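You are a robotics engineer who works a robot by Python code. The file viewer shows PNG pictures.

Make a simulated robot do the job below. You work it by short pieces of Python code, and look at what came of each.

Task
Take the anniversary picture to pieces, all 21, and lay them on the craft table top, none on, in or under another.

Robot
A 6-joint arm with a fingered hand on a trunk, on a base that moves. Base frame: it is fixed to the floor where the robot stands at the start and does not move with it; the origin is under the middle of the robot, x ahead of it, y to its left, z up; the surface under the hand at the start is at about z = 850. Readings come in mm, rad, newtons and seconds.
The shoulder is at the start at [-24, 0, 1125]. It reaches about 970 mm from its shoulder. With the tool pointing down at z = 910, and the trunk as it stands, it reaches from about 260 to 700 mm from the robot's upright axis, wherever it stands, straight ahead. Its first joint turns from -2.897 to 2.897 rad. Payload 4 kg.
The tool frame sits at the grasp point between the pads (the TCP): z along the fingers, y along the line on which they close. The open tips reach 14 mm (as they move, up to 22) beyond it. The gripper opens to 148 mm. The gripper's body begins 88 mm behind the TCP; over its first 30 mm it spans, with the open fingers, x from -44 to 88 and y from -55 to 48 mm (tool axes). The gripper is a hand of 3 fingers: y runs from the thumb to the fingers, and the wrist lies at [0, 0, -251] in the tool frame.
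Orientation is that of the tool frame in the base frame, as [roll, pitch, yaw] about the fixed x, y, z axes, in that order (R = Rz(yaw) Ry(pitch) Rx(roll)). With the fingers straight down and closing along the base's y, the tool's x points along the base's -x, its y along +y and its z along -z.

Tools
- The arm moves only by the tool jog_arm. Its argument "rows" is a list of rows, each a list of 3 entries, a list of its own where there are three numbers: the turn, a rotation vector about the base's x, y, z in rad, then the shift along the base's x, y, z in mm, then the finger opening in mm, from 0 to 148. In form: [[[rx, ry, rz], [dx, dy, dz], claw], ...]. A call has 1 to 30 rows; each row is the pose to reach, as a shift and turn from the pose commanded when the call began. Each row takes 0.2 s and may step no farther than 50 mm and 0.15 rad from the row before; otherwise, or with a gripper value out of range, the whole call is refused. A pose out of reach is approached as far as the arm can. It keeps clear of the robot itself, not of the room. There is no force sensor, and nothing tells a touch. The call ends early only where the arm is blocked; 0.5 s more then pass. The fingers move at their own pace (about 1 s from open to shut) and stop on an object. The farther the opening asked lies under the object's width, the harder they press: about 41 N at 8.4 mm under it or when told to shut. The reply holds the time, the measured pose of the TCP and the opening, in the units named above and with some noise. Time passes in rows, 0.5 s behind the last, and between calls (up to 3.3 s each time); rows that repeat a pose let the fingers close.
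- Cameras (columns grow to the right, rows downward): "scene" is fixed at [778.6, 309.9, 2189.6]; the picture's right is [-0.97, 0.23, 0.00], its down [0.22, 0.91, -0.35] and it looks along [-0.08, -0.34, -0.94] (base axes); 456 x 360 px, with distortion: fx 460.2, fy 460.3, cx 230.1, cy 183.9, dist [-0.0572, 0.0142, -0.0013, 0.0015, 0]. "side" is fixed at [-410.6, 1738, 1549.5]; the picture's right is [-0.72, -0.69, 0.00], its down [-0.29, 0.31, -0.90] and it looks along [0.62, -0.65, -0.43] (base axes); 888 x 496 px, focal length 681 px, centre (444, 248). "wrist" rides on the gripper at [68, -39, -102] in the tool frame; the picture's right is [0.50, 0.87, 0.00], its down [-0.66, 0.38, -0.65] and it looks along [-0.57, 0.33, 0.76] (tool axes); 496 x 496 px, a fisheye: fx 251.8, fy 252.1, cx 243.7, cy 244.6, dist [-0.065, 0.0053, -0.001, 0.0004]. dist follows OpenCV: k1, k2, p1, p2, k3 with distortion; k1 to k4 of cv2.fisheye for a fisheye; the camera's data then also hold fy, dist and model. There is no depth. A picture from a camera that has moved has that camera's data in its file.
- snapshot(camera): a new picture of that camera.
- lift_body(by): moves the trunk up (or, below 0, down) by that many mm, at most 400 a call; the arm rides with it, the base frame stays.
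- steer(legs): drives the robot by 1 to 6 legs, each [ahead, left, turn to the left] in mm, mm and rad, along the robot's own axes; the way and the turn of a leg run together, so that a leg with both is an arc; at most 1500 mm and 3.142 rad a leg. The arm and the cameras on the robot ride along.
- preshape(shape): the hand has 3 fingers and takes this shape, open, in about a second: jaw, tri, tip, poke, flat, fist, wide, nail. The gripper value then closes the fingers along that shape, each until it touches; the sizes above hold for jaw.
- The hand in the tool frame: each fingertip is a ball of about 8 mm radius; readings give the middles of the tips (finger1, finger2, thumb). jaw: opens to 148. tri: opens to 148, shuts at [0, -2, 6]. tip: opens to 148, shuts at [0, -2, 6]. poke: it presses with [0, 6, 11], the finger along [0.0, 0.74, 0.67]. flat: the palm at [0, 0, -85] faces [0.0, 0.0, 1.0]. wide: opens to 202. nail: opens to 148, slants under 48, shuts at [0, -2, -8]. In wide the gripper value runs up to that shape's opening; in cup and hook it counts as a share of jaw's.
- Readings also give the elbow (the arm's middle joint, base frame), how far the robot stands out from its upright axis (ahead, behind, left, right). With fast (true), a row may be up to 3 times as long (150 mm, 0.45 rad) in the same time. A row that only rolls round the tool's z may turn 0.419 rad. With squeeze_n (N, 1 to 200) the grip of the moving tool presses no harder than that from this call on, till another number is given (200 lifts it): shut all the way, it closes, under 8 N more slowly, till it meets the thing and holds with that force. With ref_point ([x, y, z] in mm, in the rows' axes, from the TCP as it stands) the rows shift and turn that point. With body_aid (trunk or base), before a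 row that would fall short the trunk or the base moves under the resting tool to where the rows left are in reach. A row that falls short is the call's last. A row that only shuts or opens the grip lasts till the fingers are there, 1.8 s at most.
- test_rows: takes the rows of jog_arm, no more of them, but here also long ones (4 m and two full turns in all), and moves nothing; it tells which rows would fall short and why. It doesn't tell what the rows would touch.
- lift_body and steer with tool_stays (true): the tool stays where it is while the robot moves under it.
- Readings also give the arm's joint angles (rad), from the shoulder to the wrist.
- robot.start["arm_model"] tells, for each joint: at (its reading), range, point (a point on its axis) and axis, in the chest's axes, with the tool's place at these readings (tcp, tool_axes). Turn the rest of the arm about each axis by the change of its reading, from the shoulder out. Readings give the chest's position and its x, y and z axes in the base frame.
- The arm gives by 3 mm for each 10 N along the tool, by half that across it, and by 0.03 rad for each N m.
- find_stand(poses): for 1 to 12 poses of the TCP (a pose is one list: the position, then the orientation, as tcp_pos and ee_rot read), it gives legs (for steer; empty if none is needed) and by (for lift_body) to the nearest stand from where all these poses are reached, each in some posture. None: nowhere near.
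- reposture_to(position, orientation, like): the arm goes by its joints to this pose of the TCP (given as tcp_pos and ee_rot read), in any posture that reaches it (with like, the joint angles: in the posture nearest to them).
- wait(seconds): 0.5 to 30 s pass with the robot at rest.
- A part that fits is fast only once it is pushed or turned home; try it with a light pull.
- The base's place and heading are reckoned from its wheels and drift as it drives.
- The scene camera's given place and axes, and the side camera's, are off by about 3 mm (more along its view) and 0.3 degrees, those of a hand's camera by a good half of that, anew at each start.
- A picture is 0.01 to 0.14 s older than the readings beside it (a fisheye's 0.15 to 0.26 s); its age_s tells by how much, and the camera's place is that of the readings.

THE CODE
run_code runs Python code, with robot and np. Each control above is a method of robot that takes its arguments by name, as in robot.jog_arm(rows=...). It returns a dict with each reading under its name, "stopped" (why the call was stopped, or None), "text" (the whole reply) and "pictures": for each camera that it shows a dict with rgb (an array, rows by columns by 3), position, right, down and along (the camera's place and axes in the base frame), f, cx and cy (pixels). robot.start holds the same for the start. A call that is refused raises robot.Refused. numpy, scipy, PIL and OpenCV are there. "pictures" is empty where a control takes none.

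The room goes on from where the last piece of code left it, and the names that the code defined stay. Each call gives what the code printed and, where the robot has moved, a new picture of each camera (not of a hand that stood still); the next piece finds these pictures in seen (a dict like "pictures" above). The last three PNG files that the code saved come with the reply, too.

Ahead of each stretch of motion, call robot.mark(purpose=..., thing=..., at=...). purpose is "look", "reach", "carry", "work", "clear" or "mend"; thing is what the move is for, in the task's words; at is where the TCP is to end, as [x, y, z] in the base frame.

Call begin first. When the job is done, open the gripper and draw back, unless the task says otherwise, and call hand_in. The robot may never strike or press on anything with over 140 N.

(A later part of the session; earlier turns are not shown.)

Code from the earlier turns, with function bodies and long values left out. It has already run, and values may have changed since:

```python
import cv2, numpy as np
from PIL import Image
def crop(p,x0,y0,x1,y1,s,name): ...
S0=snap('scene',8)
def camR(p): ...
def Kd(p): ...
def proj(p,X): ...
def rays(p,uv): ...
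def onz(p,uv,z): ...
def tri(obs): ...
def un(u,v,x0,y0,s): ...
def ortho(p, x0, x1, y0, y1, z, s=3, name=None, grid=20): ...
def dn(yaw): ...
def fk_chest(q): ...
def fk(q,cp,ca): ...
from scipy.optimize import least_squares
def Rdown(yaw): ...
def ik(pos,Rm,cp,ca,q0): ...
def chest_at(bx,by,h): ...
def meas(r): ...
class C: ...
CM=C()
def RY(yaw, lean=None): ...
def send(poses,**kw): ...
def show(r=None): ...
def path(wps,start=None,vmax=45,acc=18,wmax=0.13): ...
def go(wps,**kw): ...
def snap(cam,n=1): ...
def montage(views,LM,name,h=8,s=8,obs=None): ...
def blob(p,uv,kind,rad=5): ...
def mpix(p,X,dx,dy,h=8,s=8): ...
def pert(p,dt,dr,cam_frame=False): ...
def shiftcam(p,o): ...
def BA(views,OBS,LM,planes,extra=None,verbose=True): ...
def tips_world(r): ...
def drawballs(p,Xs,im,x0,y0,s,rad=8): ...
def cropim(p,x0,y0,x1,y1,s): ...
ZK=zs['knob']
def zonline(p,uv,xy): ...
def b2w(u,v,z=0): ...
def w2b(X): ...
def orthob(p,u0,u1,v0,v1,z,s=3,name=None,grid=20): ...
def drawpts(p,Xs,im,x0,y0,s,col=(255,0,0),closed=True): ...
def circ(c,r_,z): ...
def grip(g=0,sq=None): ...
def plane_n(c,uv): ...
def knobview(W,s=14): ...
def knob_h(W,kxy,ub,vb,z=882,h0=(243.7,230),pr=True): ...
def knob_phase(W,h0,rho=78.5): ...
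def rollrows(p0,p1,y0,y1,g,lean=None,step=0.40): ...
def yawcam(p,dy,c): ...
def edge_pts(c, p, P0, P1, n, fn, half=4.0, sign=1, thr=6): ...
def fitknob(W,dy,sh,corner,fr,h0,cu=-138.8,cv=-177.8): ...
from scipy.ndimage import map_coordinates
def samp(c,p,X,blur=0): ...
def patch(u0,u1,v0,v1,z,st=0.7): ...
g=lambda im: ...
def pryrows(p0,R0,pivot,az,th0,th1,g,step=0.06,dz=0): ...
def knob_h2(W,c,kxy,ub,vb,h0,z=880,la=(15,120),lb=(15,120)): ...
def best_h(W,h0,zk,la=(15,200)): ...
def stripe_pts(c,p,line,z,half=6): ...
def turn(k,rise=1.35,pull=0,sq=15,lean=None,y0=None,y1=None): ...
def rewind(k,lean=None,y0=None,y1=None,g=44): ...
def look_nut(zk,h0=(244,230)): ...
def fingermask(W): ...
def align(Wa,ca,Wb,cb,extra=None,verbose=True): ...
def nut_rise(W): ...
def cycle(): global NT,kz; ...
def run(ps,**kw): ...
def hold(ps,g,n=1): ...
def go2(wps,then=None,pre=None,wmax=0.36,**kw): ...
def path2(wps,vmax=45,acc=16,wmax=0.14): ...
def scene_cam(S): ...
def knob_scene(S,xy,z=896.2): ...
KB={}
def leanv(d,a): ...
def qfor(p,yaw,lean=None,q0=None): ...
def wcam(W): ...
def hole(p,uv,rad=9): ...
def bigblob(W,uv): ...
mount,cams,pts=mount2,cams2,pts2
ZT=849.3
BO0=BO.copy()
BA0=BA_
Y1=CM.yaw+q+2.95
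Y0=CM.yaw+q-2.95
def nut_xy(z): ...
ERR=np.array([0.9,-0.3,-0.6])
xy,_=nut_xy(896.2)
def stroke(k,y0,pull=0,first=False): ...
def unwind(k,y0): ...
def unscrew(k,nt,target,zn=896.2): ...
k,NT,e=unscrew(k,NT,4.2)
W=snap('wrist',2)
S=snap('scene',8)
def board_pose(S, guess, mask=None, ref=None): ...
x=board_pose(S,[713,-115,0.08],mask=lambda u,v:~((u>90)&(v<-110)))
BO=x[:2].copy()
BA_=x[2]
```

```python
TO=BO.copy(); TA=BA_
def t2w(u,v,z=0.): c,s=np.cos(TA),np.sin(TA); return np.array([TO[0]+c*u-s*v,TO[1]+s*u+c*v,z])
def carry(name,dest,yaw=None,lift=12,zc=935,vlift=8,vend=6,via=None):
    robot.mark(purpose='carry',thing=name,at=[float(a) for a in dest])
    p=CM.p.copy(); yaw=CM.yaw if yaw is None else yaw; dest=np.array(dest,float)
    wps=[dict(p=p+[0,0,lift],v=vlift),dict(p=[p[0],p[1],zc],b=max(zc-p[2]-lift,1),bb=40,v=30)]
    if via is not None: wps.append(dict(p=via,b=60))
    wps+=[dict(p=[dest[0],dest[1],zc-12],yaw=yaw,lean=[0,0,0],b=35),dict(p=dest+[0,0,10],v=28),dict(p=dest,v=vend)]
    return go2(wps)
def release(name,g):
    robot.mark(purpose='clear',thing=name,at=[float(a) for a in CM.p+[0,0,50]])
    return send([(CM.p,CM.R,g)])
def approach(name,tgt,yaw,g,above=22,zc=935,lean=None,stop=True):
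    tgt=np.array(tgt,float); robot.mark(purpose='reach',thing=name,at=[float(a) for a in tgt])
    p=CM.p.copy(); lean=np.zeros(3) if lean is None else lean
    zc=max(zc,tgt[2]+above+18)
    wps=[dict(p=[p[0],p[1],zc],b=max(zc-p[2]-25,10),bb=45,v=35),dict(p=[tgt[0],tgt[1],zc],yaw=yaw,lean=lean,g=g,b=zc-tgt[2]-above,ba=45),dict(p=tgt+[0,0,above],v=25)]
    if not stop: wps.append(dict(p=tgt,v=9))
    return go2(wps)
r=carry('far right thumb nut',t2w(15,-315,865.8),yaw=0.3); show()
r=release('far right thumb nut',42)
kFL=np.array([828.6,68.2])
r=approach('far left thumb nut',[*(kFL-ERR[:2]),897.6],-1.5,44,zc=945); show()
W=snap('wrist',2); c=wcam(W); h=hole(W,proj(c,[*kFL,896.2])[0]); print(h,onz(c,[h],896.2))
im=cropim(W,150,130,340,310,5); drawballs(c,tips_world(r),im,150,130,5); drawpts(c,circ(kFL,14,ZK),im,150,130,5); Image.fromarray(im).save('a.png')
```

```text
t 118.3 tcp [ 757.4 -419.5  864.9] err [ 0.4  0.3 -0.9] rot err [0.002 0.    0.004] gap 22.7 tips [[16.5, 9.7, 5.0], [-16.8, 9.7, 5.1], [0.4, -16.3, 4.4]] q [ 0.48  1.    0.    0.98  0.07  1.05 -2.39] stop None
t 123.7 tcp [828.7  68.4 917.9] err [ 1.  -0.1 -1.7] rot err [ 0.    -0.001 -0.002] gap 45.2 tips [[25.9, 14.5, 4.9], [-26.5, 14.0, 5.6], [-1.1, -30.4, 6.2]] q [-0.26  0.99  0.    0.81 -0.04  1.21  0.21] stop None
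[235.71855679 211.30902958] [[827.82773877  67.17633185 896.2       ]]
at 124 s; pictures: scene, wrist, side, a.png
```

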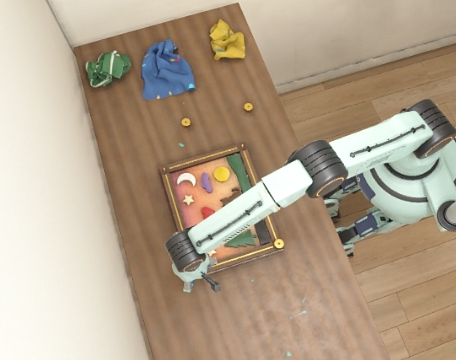

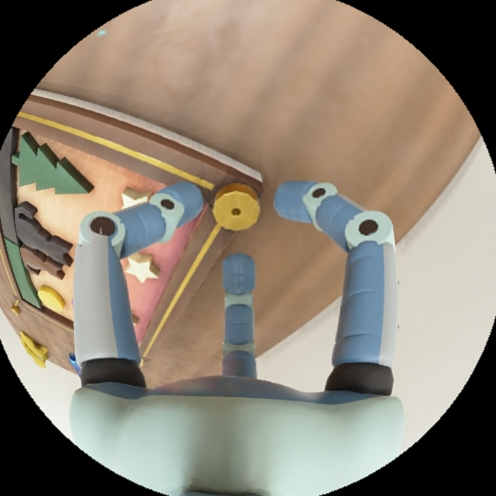

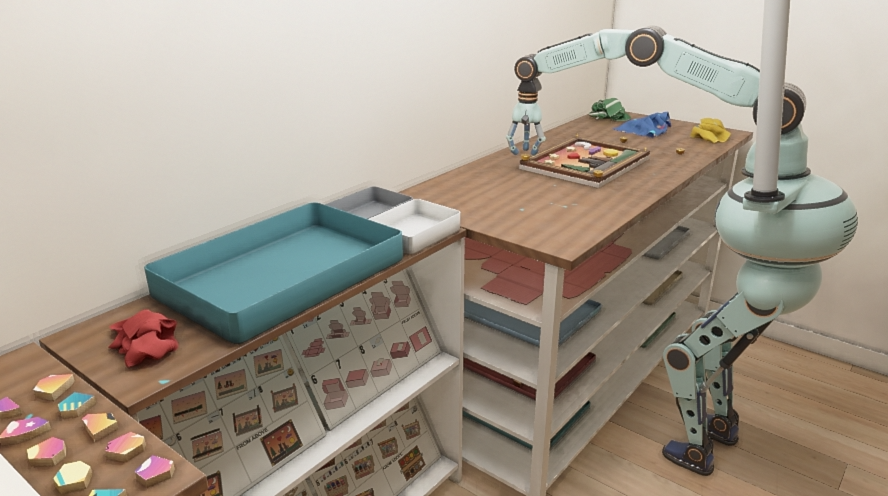

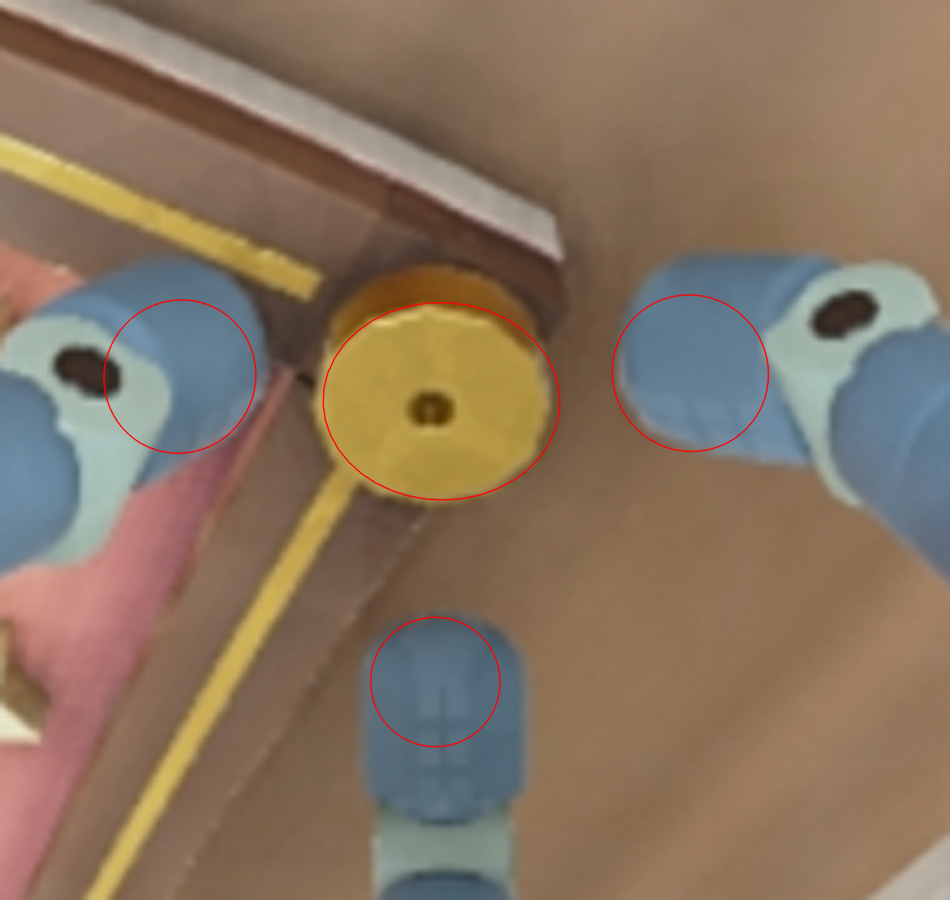

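```python
k=np.r_[np.array([828.0,67.4])-ERR[:2],897.8]
r=go2([dict(p=k,v=9)],then=0,squeeze_n=15); show()
q=r['joint angles'][6]; Y1=CM.yaw+q+2.95; Y0=CM.yaw+q-2.95
robot.mark(purpose='work',thing='unscrew the far left thumb nut',at=list(k))
k,NT,e=unscrew(k,0,4.15)
W=snap('wrist',2); Image.fromarray(cropim(W,150,130,340,310,5)).save('a.png')
```

```text
t 126.1 tcp [827.   67.5 896.9] err [-0.1 -0.2 -0.9] rot err [ 0.    -0.001 -0.001] gap 24.6 tips [[15.5, 10.0, 5.5], [-17.2, 10.5, 6.5], [-0.5, -18.8, 4.6]] q [-0.26  1.01  0.    0.83 -0.04  1.17  0.21] stop None
turns 0.5 err [ 0.4 -3.3 -1.4] gap 23.2 None
   nut off [-0.9 -0.8] err [ 1.1 -0.6 -1.9]
turns 1.44 err [ 0.3 -0.6 -1.1] gap 23.7 None
   nut off [0.8 0.4] err [ 0.1 -1.6 -1.4]
turns 2.38 err [-1.2  1.  -1.2] gap 25.0 None
   nut off [1.1 0.8] err [-1.2 -0.5 -0.6]
turns 3.32 err [ 1.6 -1.3 -1.5] gap 23.4 None
   nut off [-3.5  2.1] err [ 1.4 -1.7  0.3]
turns 4.15 err [-0.   1.9 -1.2] gap 21.6 None
at 165 s; pictures: scene, wrist, side, a.png
```

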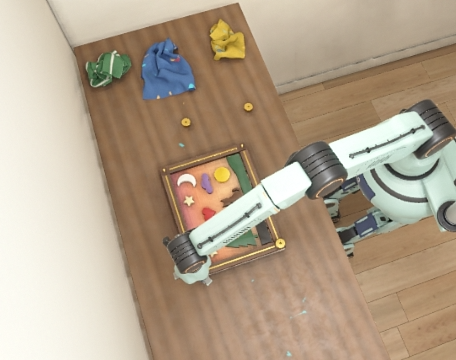

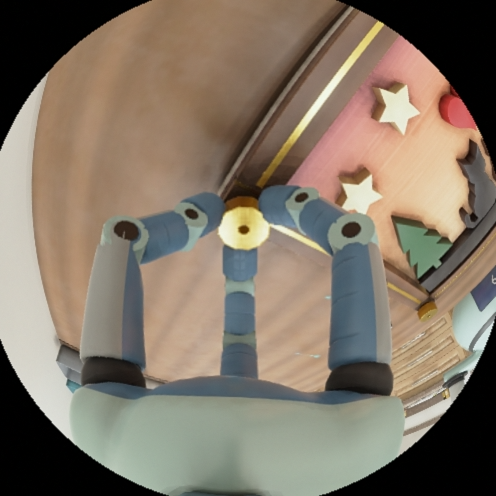

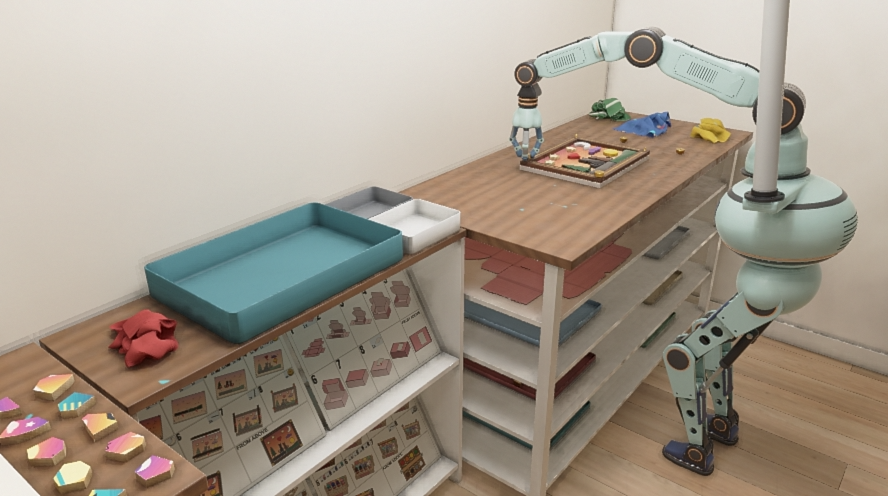

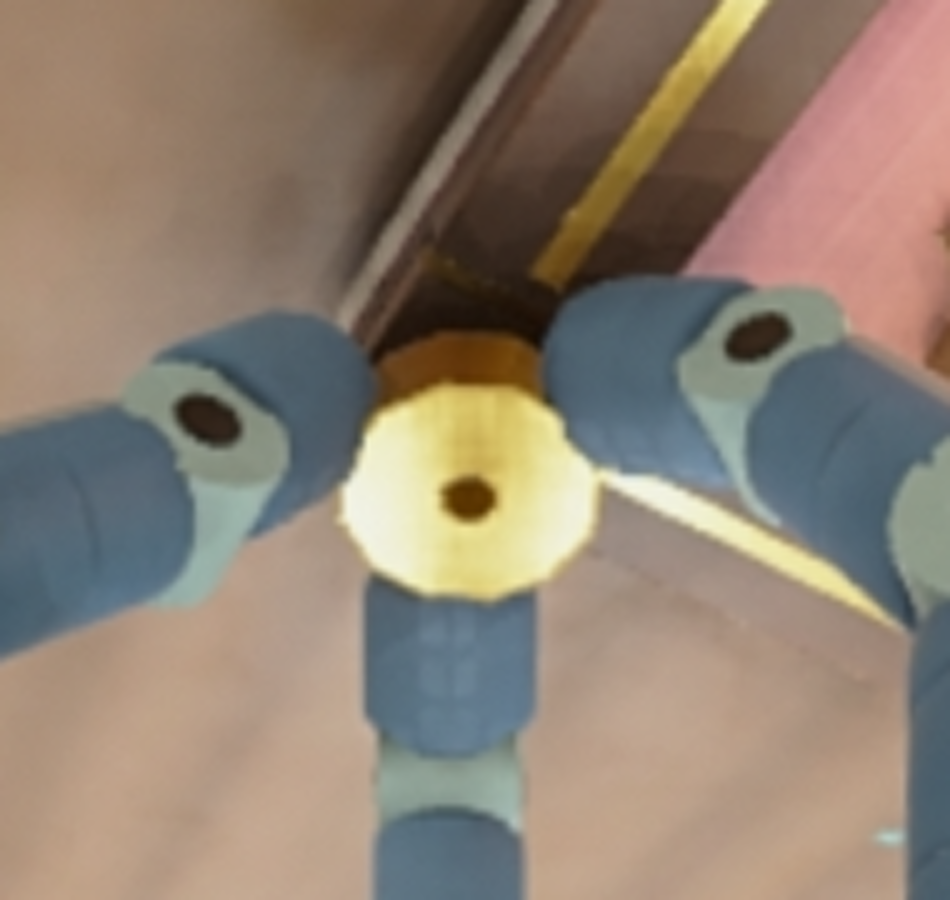

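```python
r=carry('far left thumb nut',t2w(75,305,865.8),yaw=0.7); show()
r=release('far left thumb nut',42)
S=snap('scene',5); kNL=knob_scene(S,[577,48])[0]+KB['kNL']; print(kNL)
if np.linalg.norm(kNL-[577,48])>7: kNL=np.array([577.,48])
r=approach('near left thumb nut',[*(kNL-ERR[:2]),897.8],-0.85,44,zc=945); show()
W=snap('wrist',2); c=wcam(W); h=hole(W,proj(c,[*kNL,896.2])[0]); xy=onz(c,[h],896.2)[0][:2]; print(h,xy)
im=cropim(W,150,130,340,310,5); drawballs(c,tips_world(r),im,150,130,5); drawpts(c,circ(kNL,14,ZK),im,150,130,5); Image.fromarray(im).save('a.png')
```

```text
t 168.0 tcp [765.7 202.3 865.7] err [ 0.4 -0.8 -0.1] rot err [-0.003  0.003  0.001] gap 22.4 tips [[17.4, 12.2, 6.9], [-14.8, 8.2, 4.9], [-0.7, -14.9, 4.9]] q [-0.48  1.04  0.    0.89 -0.07  1.1  -1.76] stop None
[584.    39.25]
t 172.7 tcp [576.7  46.8 920.4] err [ 0.6 -1.5  0.6] rot err [0.003 0.003 0.001] gap 43.1 tips [[24.8, 15.2, 5.7], [-25.9, 14.5, 5.9], [-0.4, -30.5, 6.2]] q [-0.37  0.39  0.    2.03 -0.08  0.6  -0.3 ] stop None
[232.6344081  202.09446015] [570.96897974  44.24245298]
at 173 s; pictures: scene, wrist, side, a.png
```

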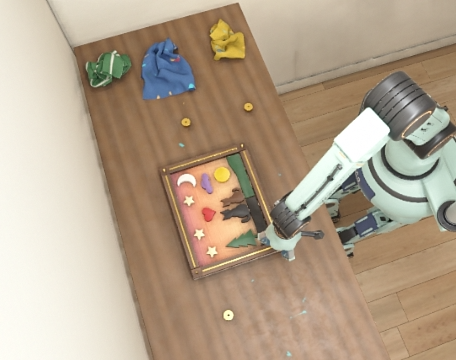

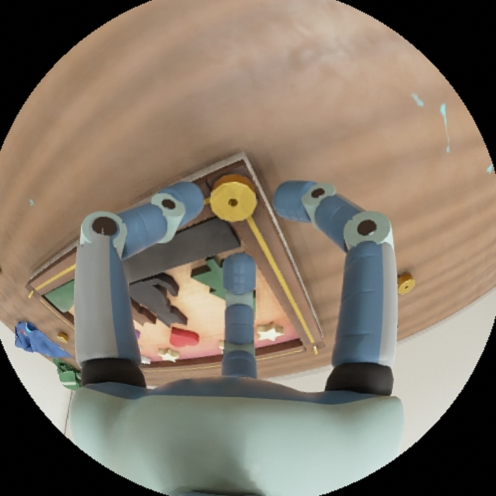

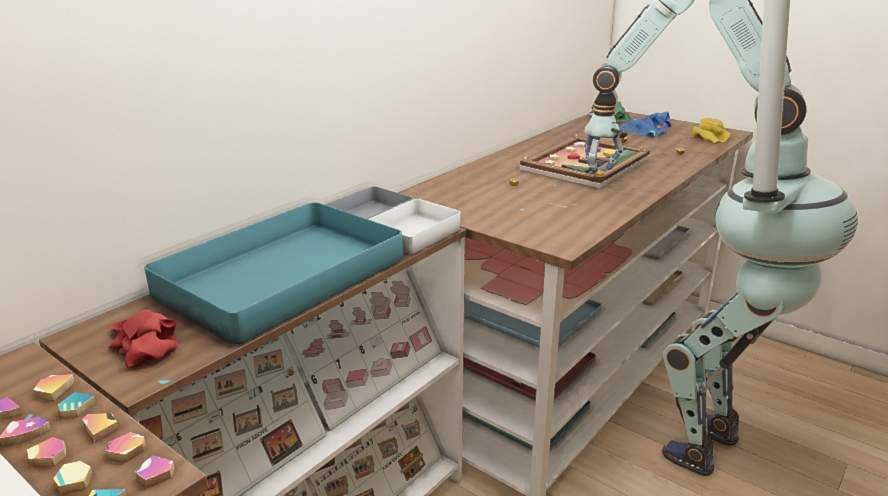

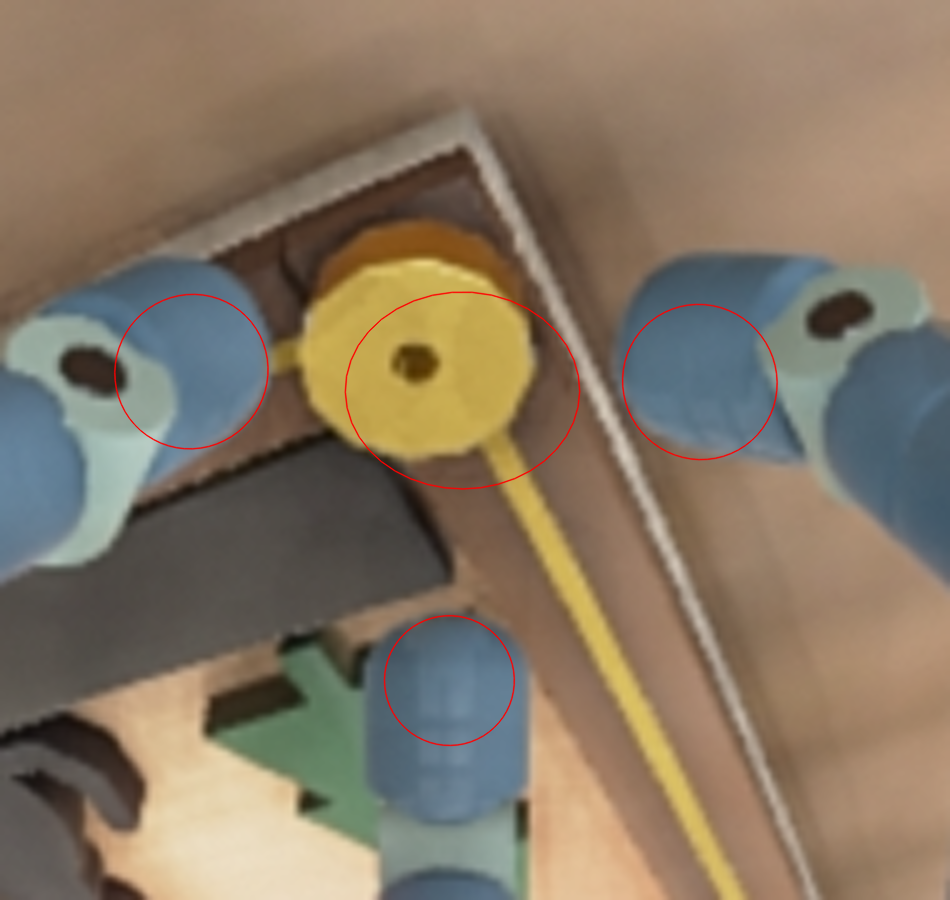

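```python
Wn4=W
k=np.r_[xy-np.array([0.6,-0.8]),897.3]
r=go2([dict(p=k+[0,0,13],v=10,b=6),dict(p=k,v=9)],then=0,squeeze_n=15); show()
q=r['joint angles'][6]; Y1=CM.yaw+q+2.95; Y0=CM.yaw+q-2.95
robot.mark(purpose='work',thing='unscrew the near left thumb nut',at=list(k))
k,NT,e=unscrew(k,0,4.15)
W=snap('wrist',2); Image.fromarray(cropim(W,150,130,340,310,5)).save('a.png')
```

```text
t 175.2 tcp [569.5  44.8 897.3] err [-0.9 -0.2  0. ] rot err [0.005 0.002 0.005] gap 22.1 tips [[15.9, 8.7, 5.3], [-17.1, 10.5, 5.9], [0.2, -17.6, 6.0]] q [-0.36  0.43  0.    2.05 -0.08  0.54 -0.29] stop None
turns 0.42 err [ 2.4 -0.5 -0.6] gap 22.0 None
   nut off [-1.1  1.9] err [ 0.9 -0.2 -0.6]
turns 1.36 err [ 0.1 -2.1 -1.8] gap 21.8 None
   nut off [0.2 0.4] err [-0.4 -1.3 -0.8]
turns 2.3 err [ 1.9 -0.2 -1.5] gap 22.6 None
   nut off [-1.1  0.3] err [ 0.5 -0.9 -1.2]
turns 3.24 err [ 1.2 -0.7 -1.4] gap 22.3 None
   nut off [-1.2 -0.1] err [-0.1 -1.3 -0.6]
turns 4.15 err [-1.3  0.4 -1. ] gap 21.1 None
at 213 s; pictures: scene, wrist, side, a.png
```

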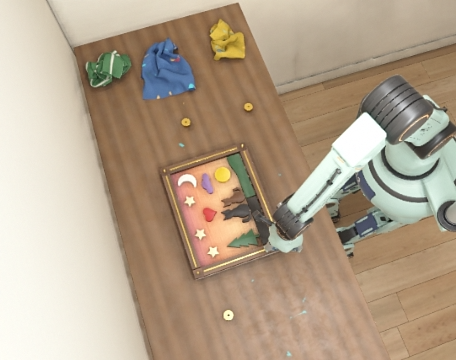

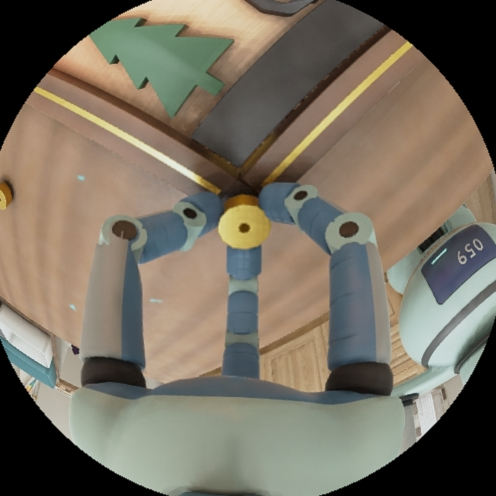

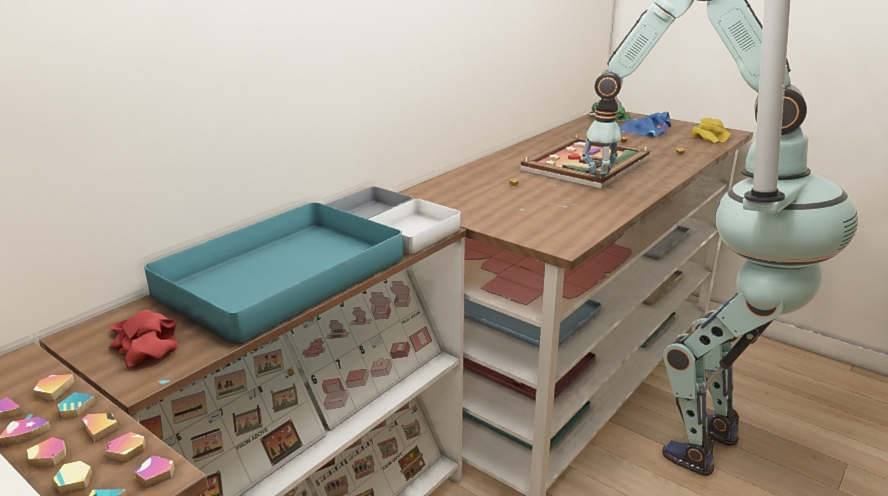

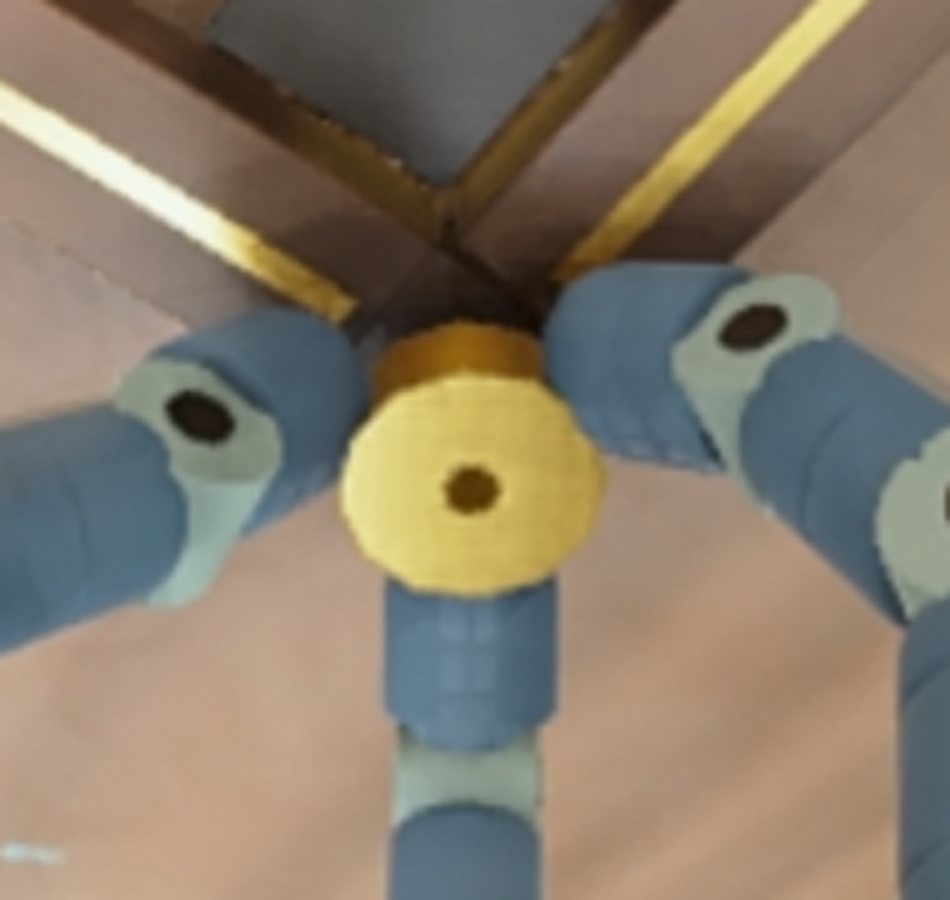

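```python
Wn4b=snap('wrist',4)
BOs,BAs=BO.copy(),BA_
BO,BA_=BO0.copy(),BA0
cS=dict(cams['S']); cW2=cams['W2']; cW1=cams['W1']; cW0=cams['W0']; cW3=cams['W3']
# plane sweep of top-face masks
def colmask(im,name):
    im=im.astype(np.float32); R_,G_,B_=im[...,0],im[...,1],im[...,2]
    return {'heart':(R_-G_>85),'sun':(G_-B_>75)&(G_>170),'cloud':(B_-G_>18)&(B_>160),'green':(G_-R_>8)&(G_>105),'moon':(B_>200)&(R_-B_<25)}[name]
for name,(u0,u1,v0,v1) in {'heart':(5,70,-25,45),'sun':(-72,-5,-130,-60),'cloud':(-5,42,-125,-40),'moon':(38,110,-145,-78),'green':(-114,-60,-152,-5)}.items():
    out=[]
    for cw in (cW0,cW1):
        sc_=[]
        for z in np.arange(870,881,0.5):
            a=colmask(orthob(cS,u0,u1,v0,v1,z,2,grid=0),name); b=colmask(orthob(cw,u0,u1,v0,v1,z,2,grid=0),name)
            sc_.append(((a&b).sum()/max((a|b).sum(),1),z))
        out.append(np.round(max(sc_),2))
    print(name,out)
orthob(cS,-150,150,-190,190,875,3.5,'a.png',grid=10)
orthob(cW1,-150,150,-190,190,875,3.5,'b.png',grid=10)
BO,BA_=BOs,BAs
S=snap('scene',8); x=board_pose(S,[713,-109,0.08],mask=lambda u,v:~((u<-40)&(v>40))&(np.abs(u)<112)&(np.abs(v)<150)); print(x); BO=x[:2].copy(); BA_=x[2]
orthob(wcam(Wn4b),-150,50,40,200,875,5,'c.png',grid=10);
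```

```text
heart [array([3.30e-01, 8.73e+02]), array([8.400e-01, 8.725e+02])]
sun [array([7.00e-01, 8.76e+02]), array([7.40e-01, 8.76e+02])]
cloud [array([7.90e-01, 8.77e+02]), array([7.700e-01, 8.765e+02])]
moon [array([7.500e-01, 8.765e+02]), array([7.80e-01, 8.76e+02])]
green [array([  0.96, 877.  ]), array([  0.95, 876.5 ])]
[ 7.12008755e+02 -1.04550676e+02  1.07669527e-01]
at 213 s; pictures: a.png, b.png, c.png
```

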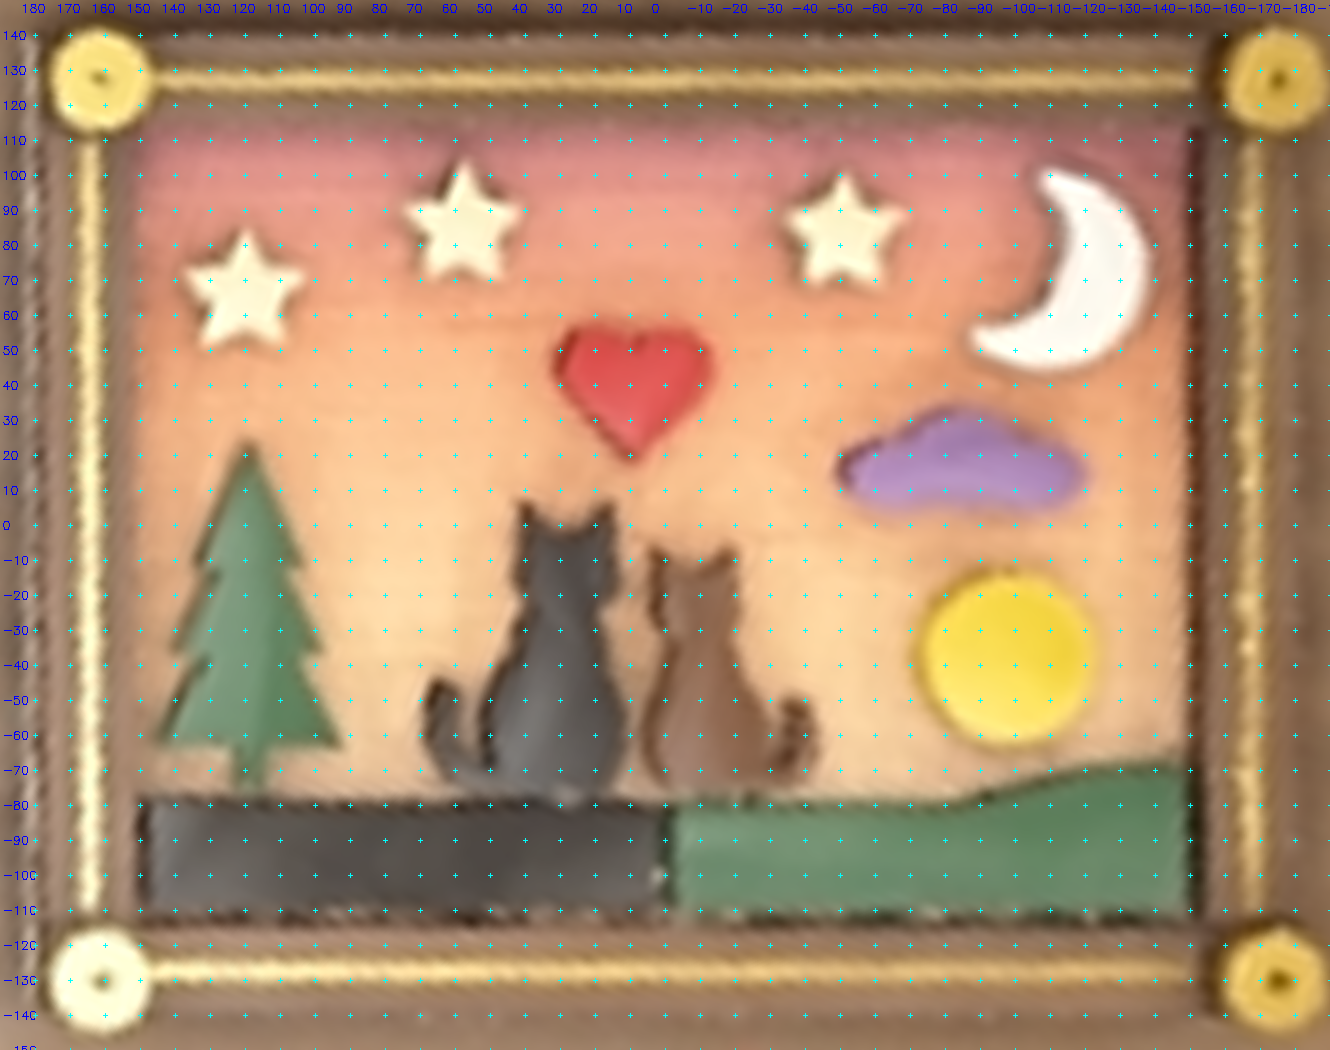

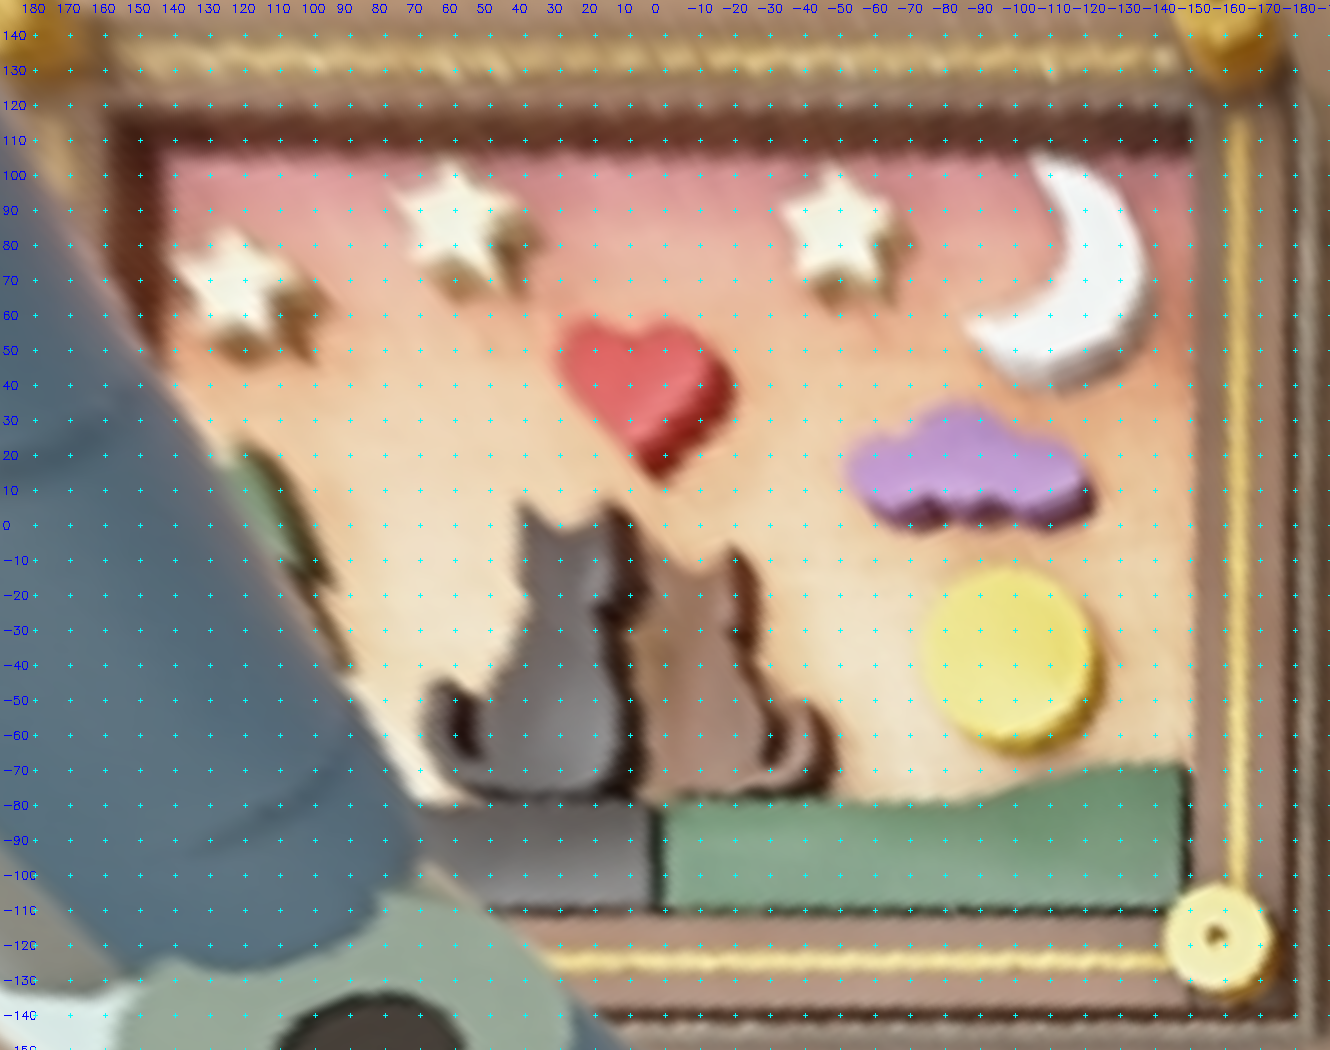

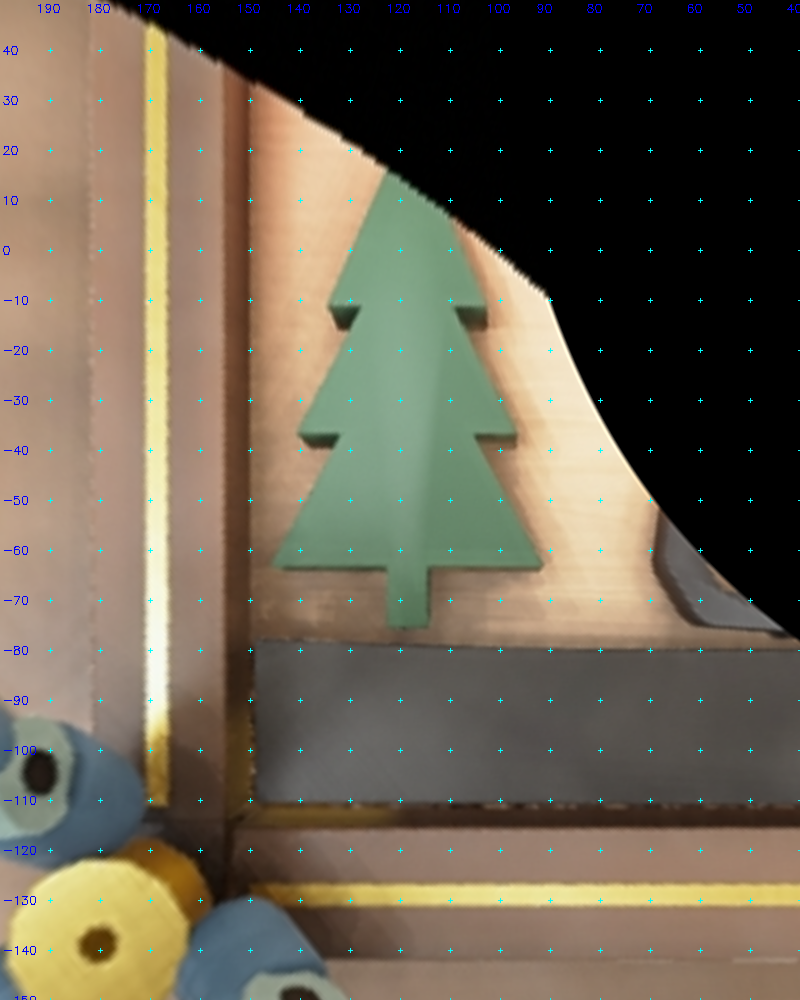

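```python
def arc(cu,cv,r_,a0,a1,n=24): a=np.radians(np.linspace(a0,a1,n)); return list(zip(cu+r_*np.cos(a),cv+r_*np.sin(a)))
def star(cu,cv,ro=19,ri=9.3,rot=0): return [(cu+(ro if i%2==0 else ri)*np.cos(np.radians(36*i+rot)),cv+(ro if i%2==0 else ri)*np.sin(np.radians(36*i+rot))) for i in range(10)]
def px(l): return [(150-y/3.5,190-x/3.5) for x,y in l]
SH={}
SH['tree']=[(25,118.7),(-11,134),(-11,128.5),(-36.5,140.5),(-36.5,132),(-63.5,145.5),(-63.5,123),(-75,123),(-75,114),(-63.5,114),(-63.5,91.5),(-36.5,105),(-36.5,96.5),(-11,109),(-11,103)]
SH['black strip']=[(-110.5,2),(-110.5,149),(-78.5,149),(-80,90),(-79,40),(-80,2)]
SH['green strip']=[(-110.5,-2),(-80,-2),(-80.5,-85),(-75,-104),(-69.5,-124),(-68,-149),(-110.5,-149)]
SH['left star']=star(66,119.7); SH['middle star']=star(85.7,57.5); SH['right star']=star(82.7,-51)
SH['heart']=px([(632,464),(600,432),(570,398),(559,372),(563,345),(580,328),(600,324),(622,330),(636,343),(650,330),(672,324),(694,329),(710,346),(714,372),(702,400),(668,432)])
SH['cloud']=px([(845,472),(850,450),(868,438),(895,438),(912,434),(930,412),(960,402),(990,409),(1012,430),(1045,436),(1072,448),(1085,472),(1076,497),(1052,510),(1020,510),(995,502),(965,508),(935,502),(905,511),(875,511),(853,497)])
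SH['sun']=arc(-37.6,-98,24.8,0,345)
SH['moon']=px([(1038,168),(1075,172),(1112,195),(1138,232),(1147,272),(1138,315),(1112,350),(1072,369),(1030,368),(995,355),(970,332),(1000,328),(1035,318),(1060,293),(1071,255),(1065,212)])
SH['black cat']=px([(523,500),(545,522),(566,525),(590,522),(612,500),(614,545),(617,570),(610,595),(600,612),(607,650),(622,700),(626,735),(620,770),(605,792),(520,792),(470,787),(442,765),(428,725),(428,690),(442,677),(458,688),(457,720),(468,750),(492,762),(484,725),(494,680),(520,640),(532,610),(520,592),(516,565),(520,540)])
SH['brown cat']=px([(652,545),(672,565),(692,568),(712,565),(732,545),(734,585),(737,605),(730,628),(722,642),(735,675),(760,712),(768,745),(764,762),(782,752),(788,728),(784,703),(798,694),(812,708),(816,745),(802,776),(772,790),(660,790),(646,765),(643,735),(652,690),(668,645),(656,628),(650,605),(652,580)])
def rect(u0,u1,v0,v1): return [(u0,v0),(u1,v0),(u1,v1),(u0,v1)]
SH['left bar']=rect(-139.6,139.6,152.4,178.4); SH['right bar']=rect(-139.6,139.6,-178.4,-152.4)
SH['far bar']=rect(113.6,139.6,-178.4,178.4); SH['near bar']=rect(-139.6,-113.6,-178.4,178.4)
SH={k_:np.array(v_,float) for k_,v_ in SH.items()}
HT={k_:(880 if 'bar' in k_ else 875.8) for k_ in SH}
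LEFT=list(SH)
from scipy.ndimage import distance_transform_edt as edt
GS=3; GU,GV=220,260
def sdf(poly):
    m=np.zeros((2*GU*GS,2*GV*GS),np.uint8); cv2.fillPoly(m,[np.round((poly[:,::-1]+[GV,GU])*GS*16).astype(np.int32)],1,shift=4)
    return ((edt(1-m)-edt(m))/GS).astype(np.float32)
SD={k_:sdf(v_) for k_,v_ in SH.items()}
def sd_at(F,P): 
    P=np.asarray(P); return map_coordinates(F,[(P[...,0].ravel()+GU)*GS,(P[...,1].ravel()+GV)*GS],order=1,mode='nearest').reshape(P.shape[:-1])
def draw_model(c,W,im,x0,y0,s,names=None):
    for n in (names or LEFT):
        P=SH[n]; P=np.vstack([np.linspace(P[i],P[(i+1)%len(P)],max(2,int(np.linalg.norm(P[i]-P[(i+1)%len(P)])/5)+1)) for i in range(len(P))])
        drawpts(c,b2w(P[:,0],P[:,1],HT[n]),im,x0,y0,s)
def ortho_model(im,u1,v1,s,names=None):
    for n in (names or LEFT): cv2.polylines(im,[np.round((np.c_[v1-SH[n][:,1],u1-SH[n][:,0]]*s-.5)*16).astype(np.int32)],True,(0,0,255),1,cv2.LINE_AA,4)
BOs,BAs=BO.copy(),BA_; BO,BA_=BO0.copy(),BA0
im=orthob(cams['S'],-150,150,-190,190,875.8,3.5,grid=0); ortho_model(im,150,190,3.5); Image.fromarray(im).save('a.png')
im=orthob(cams['W1'],-150,150,-190,190,875.8,3.5,grid=0); ortho_model(im,150,190,3.5); Image.fromarray(im).save('b.png')
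BO,BA_=BOs,BAs
```

```text
at 213 s; pictures: a.png, b.png
```

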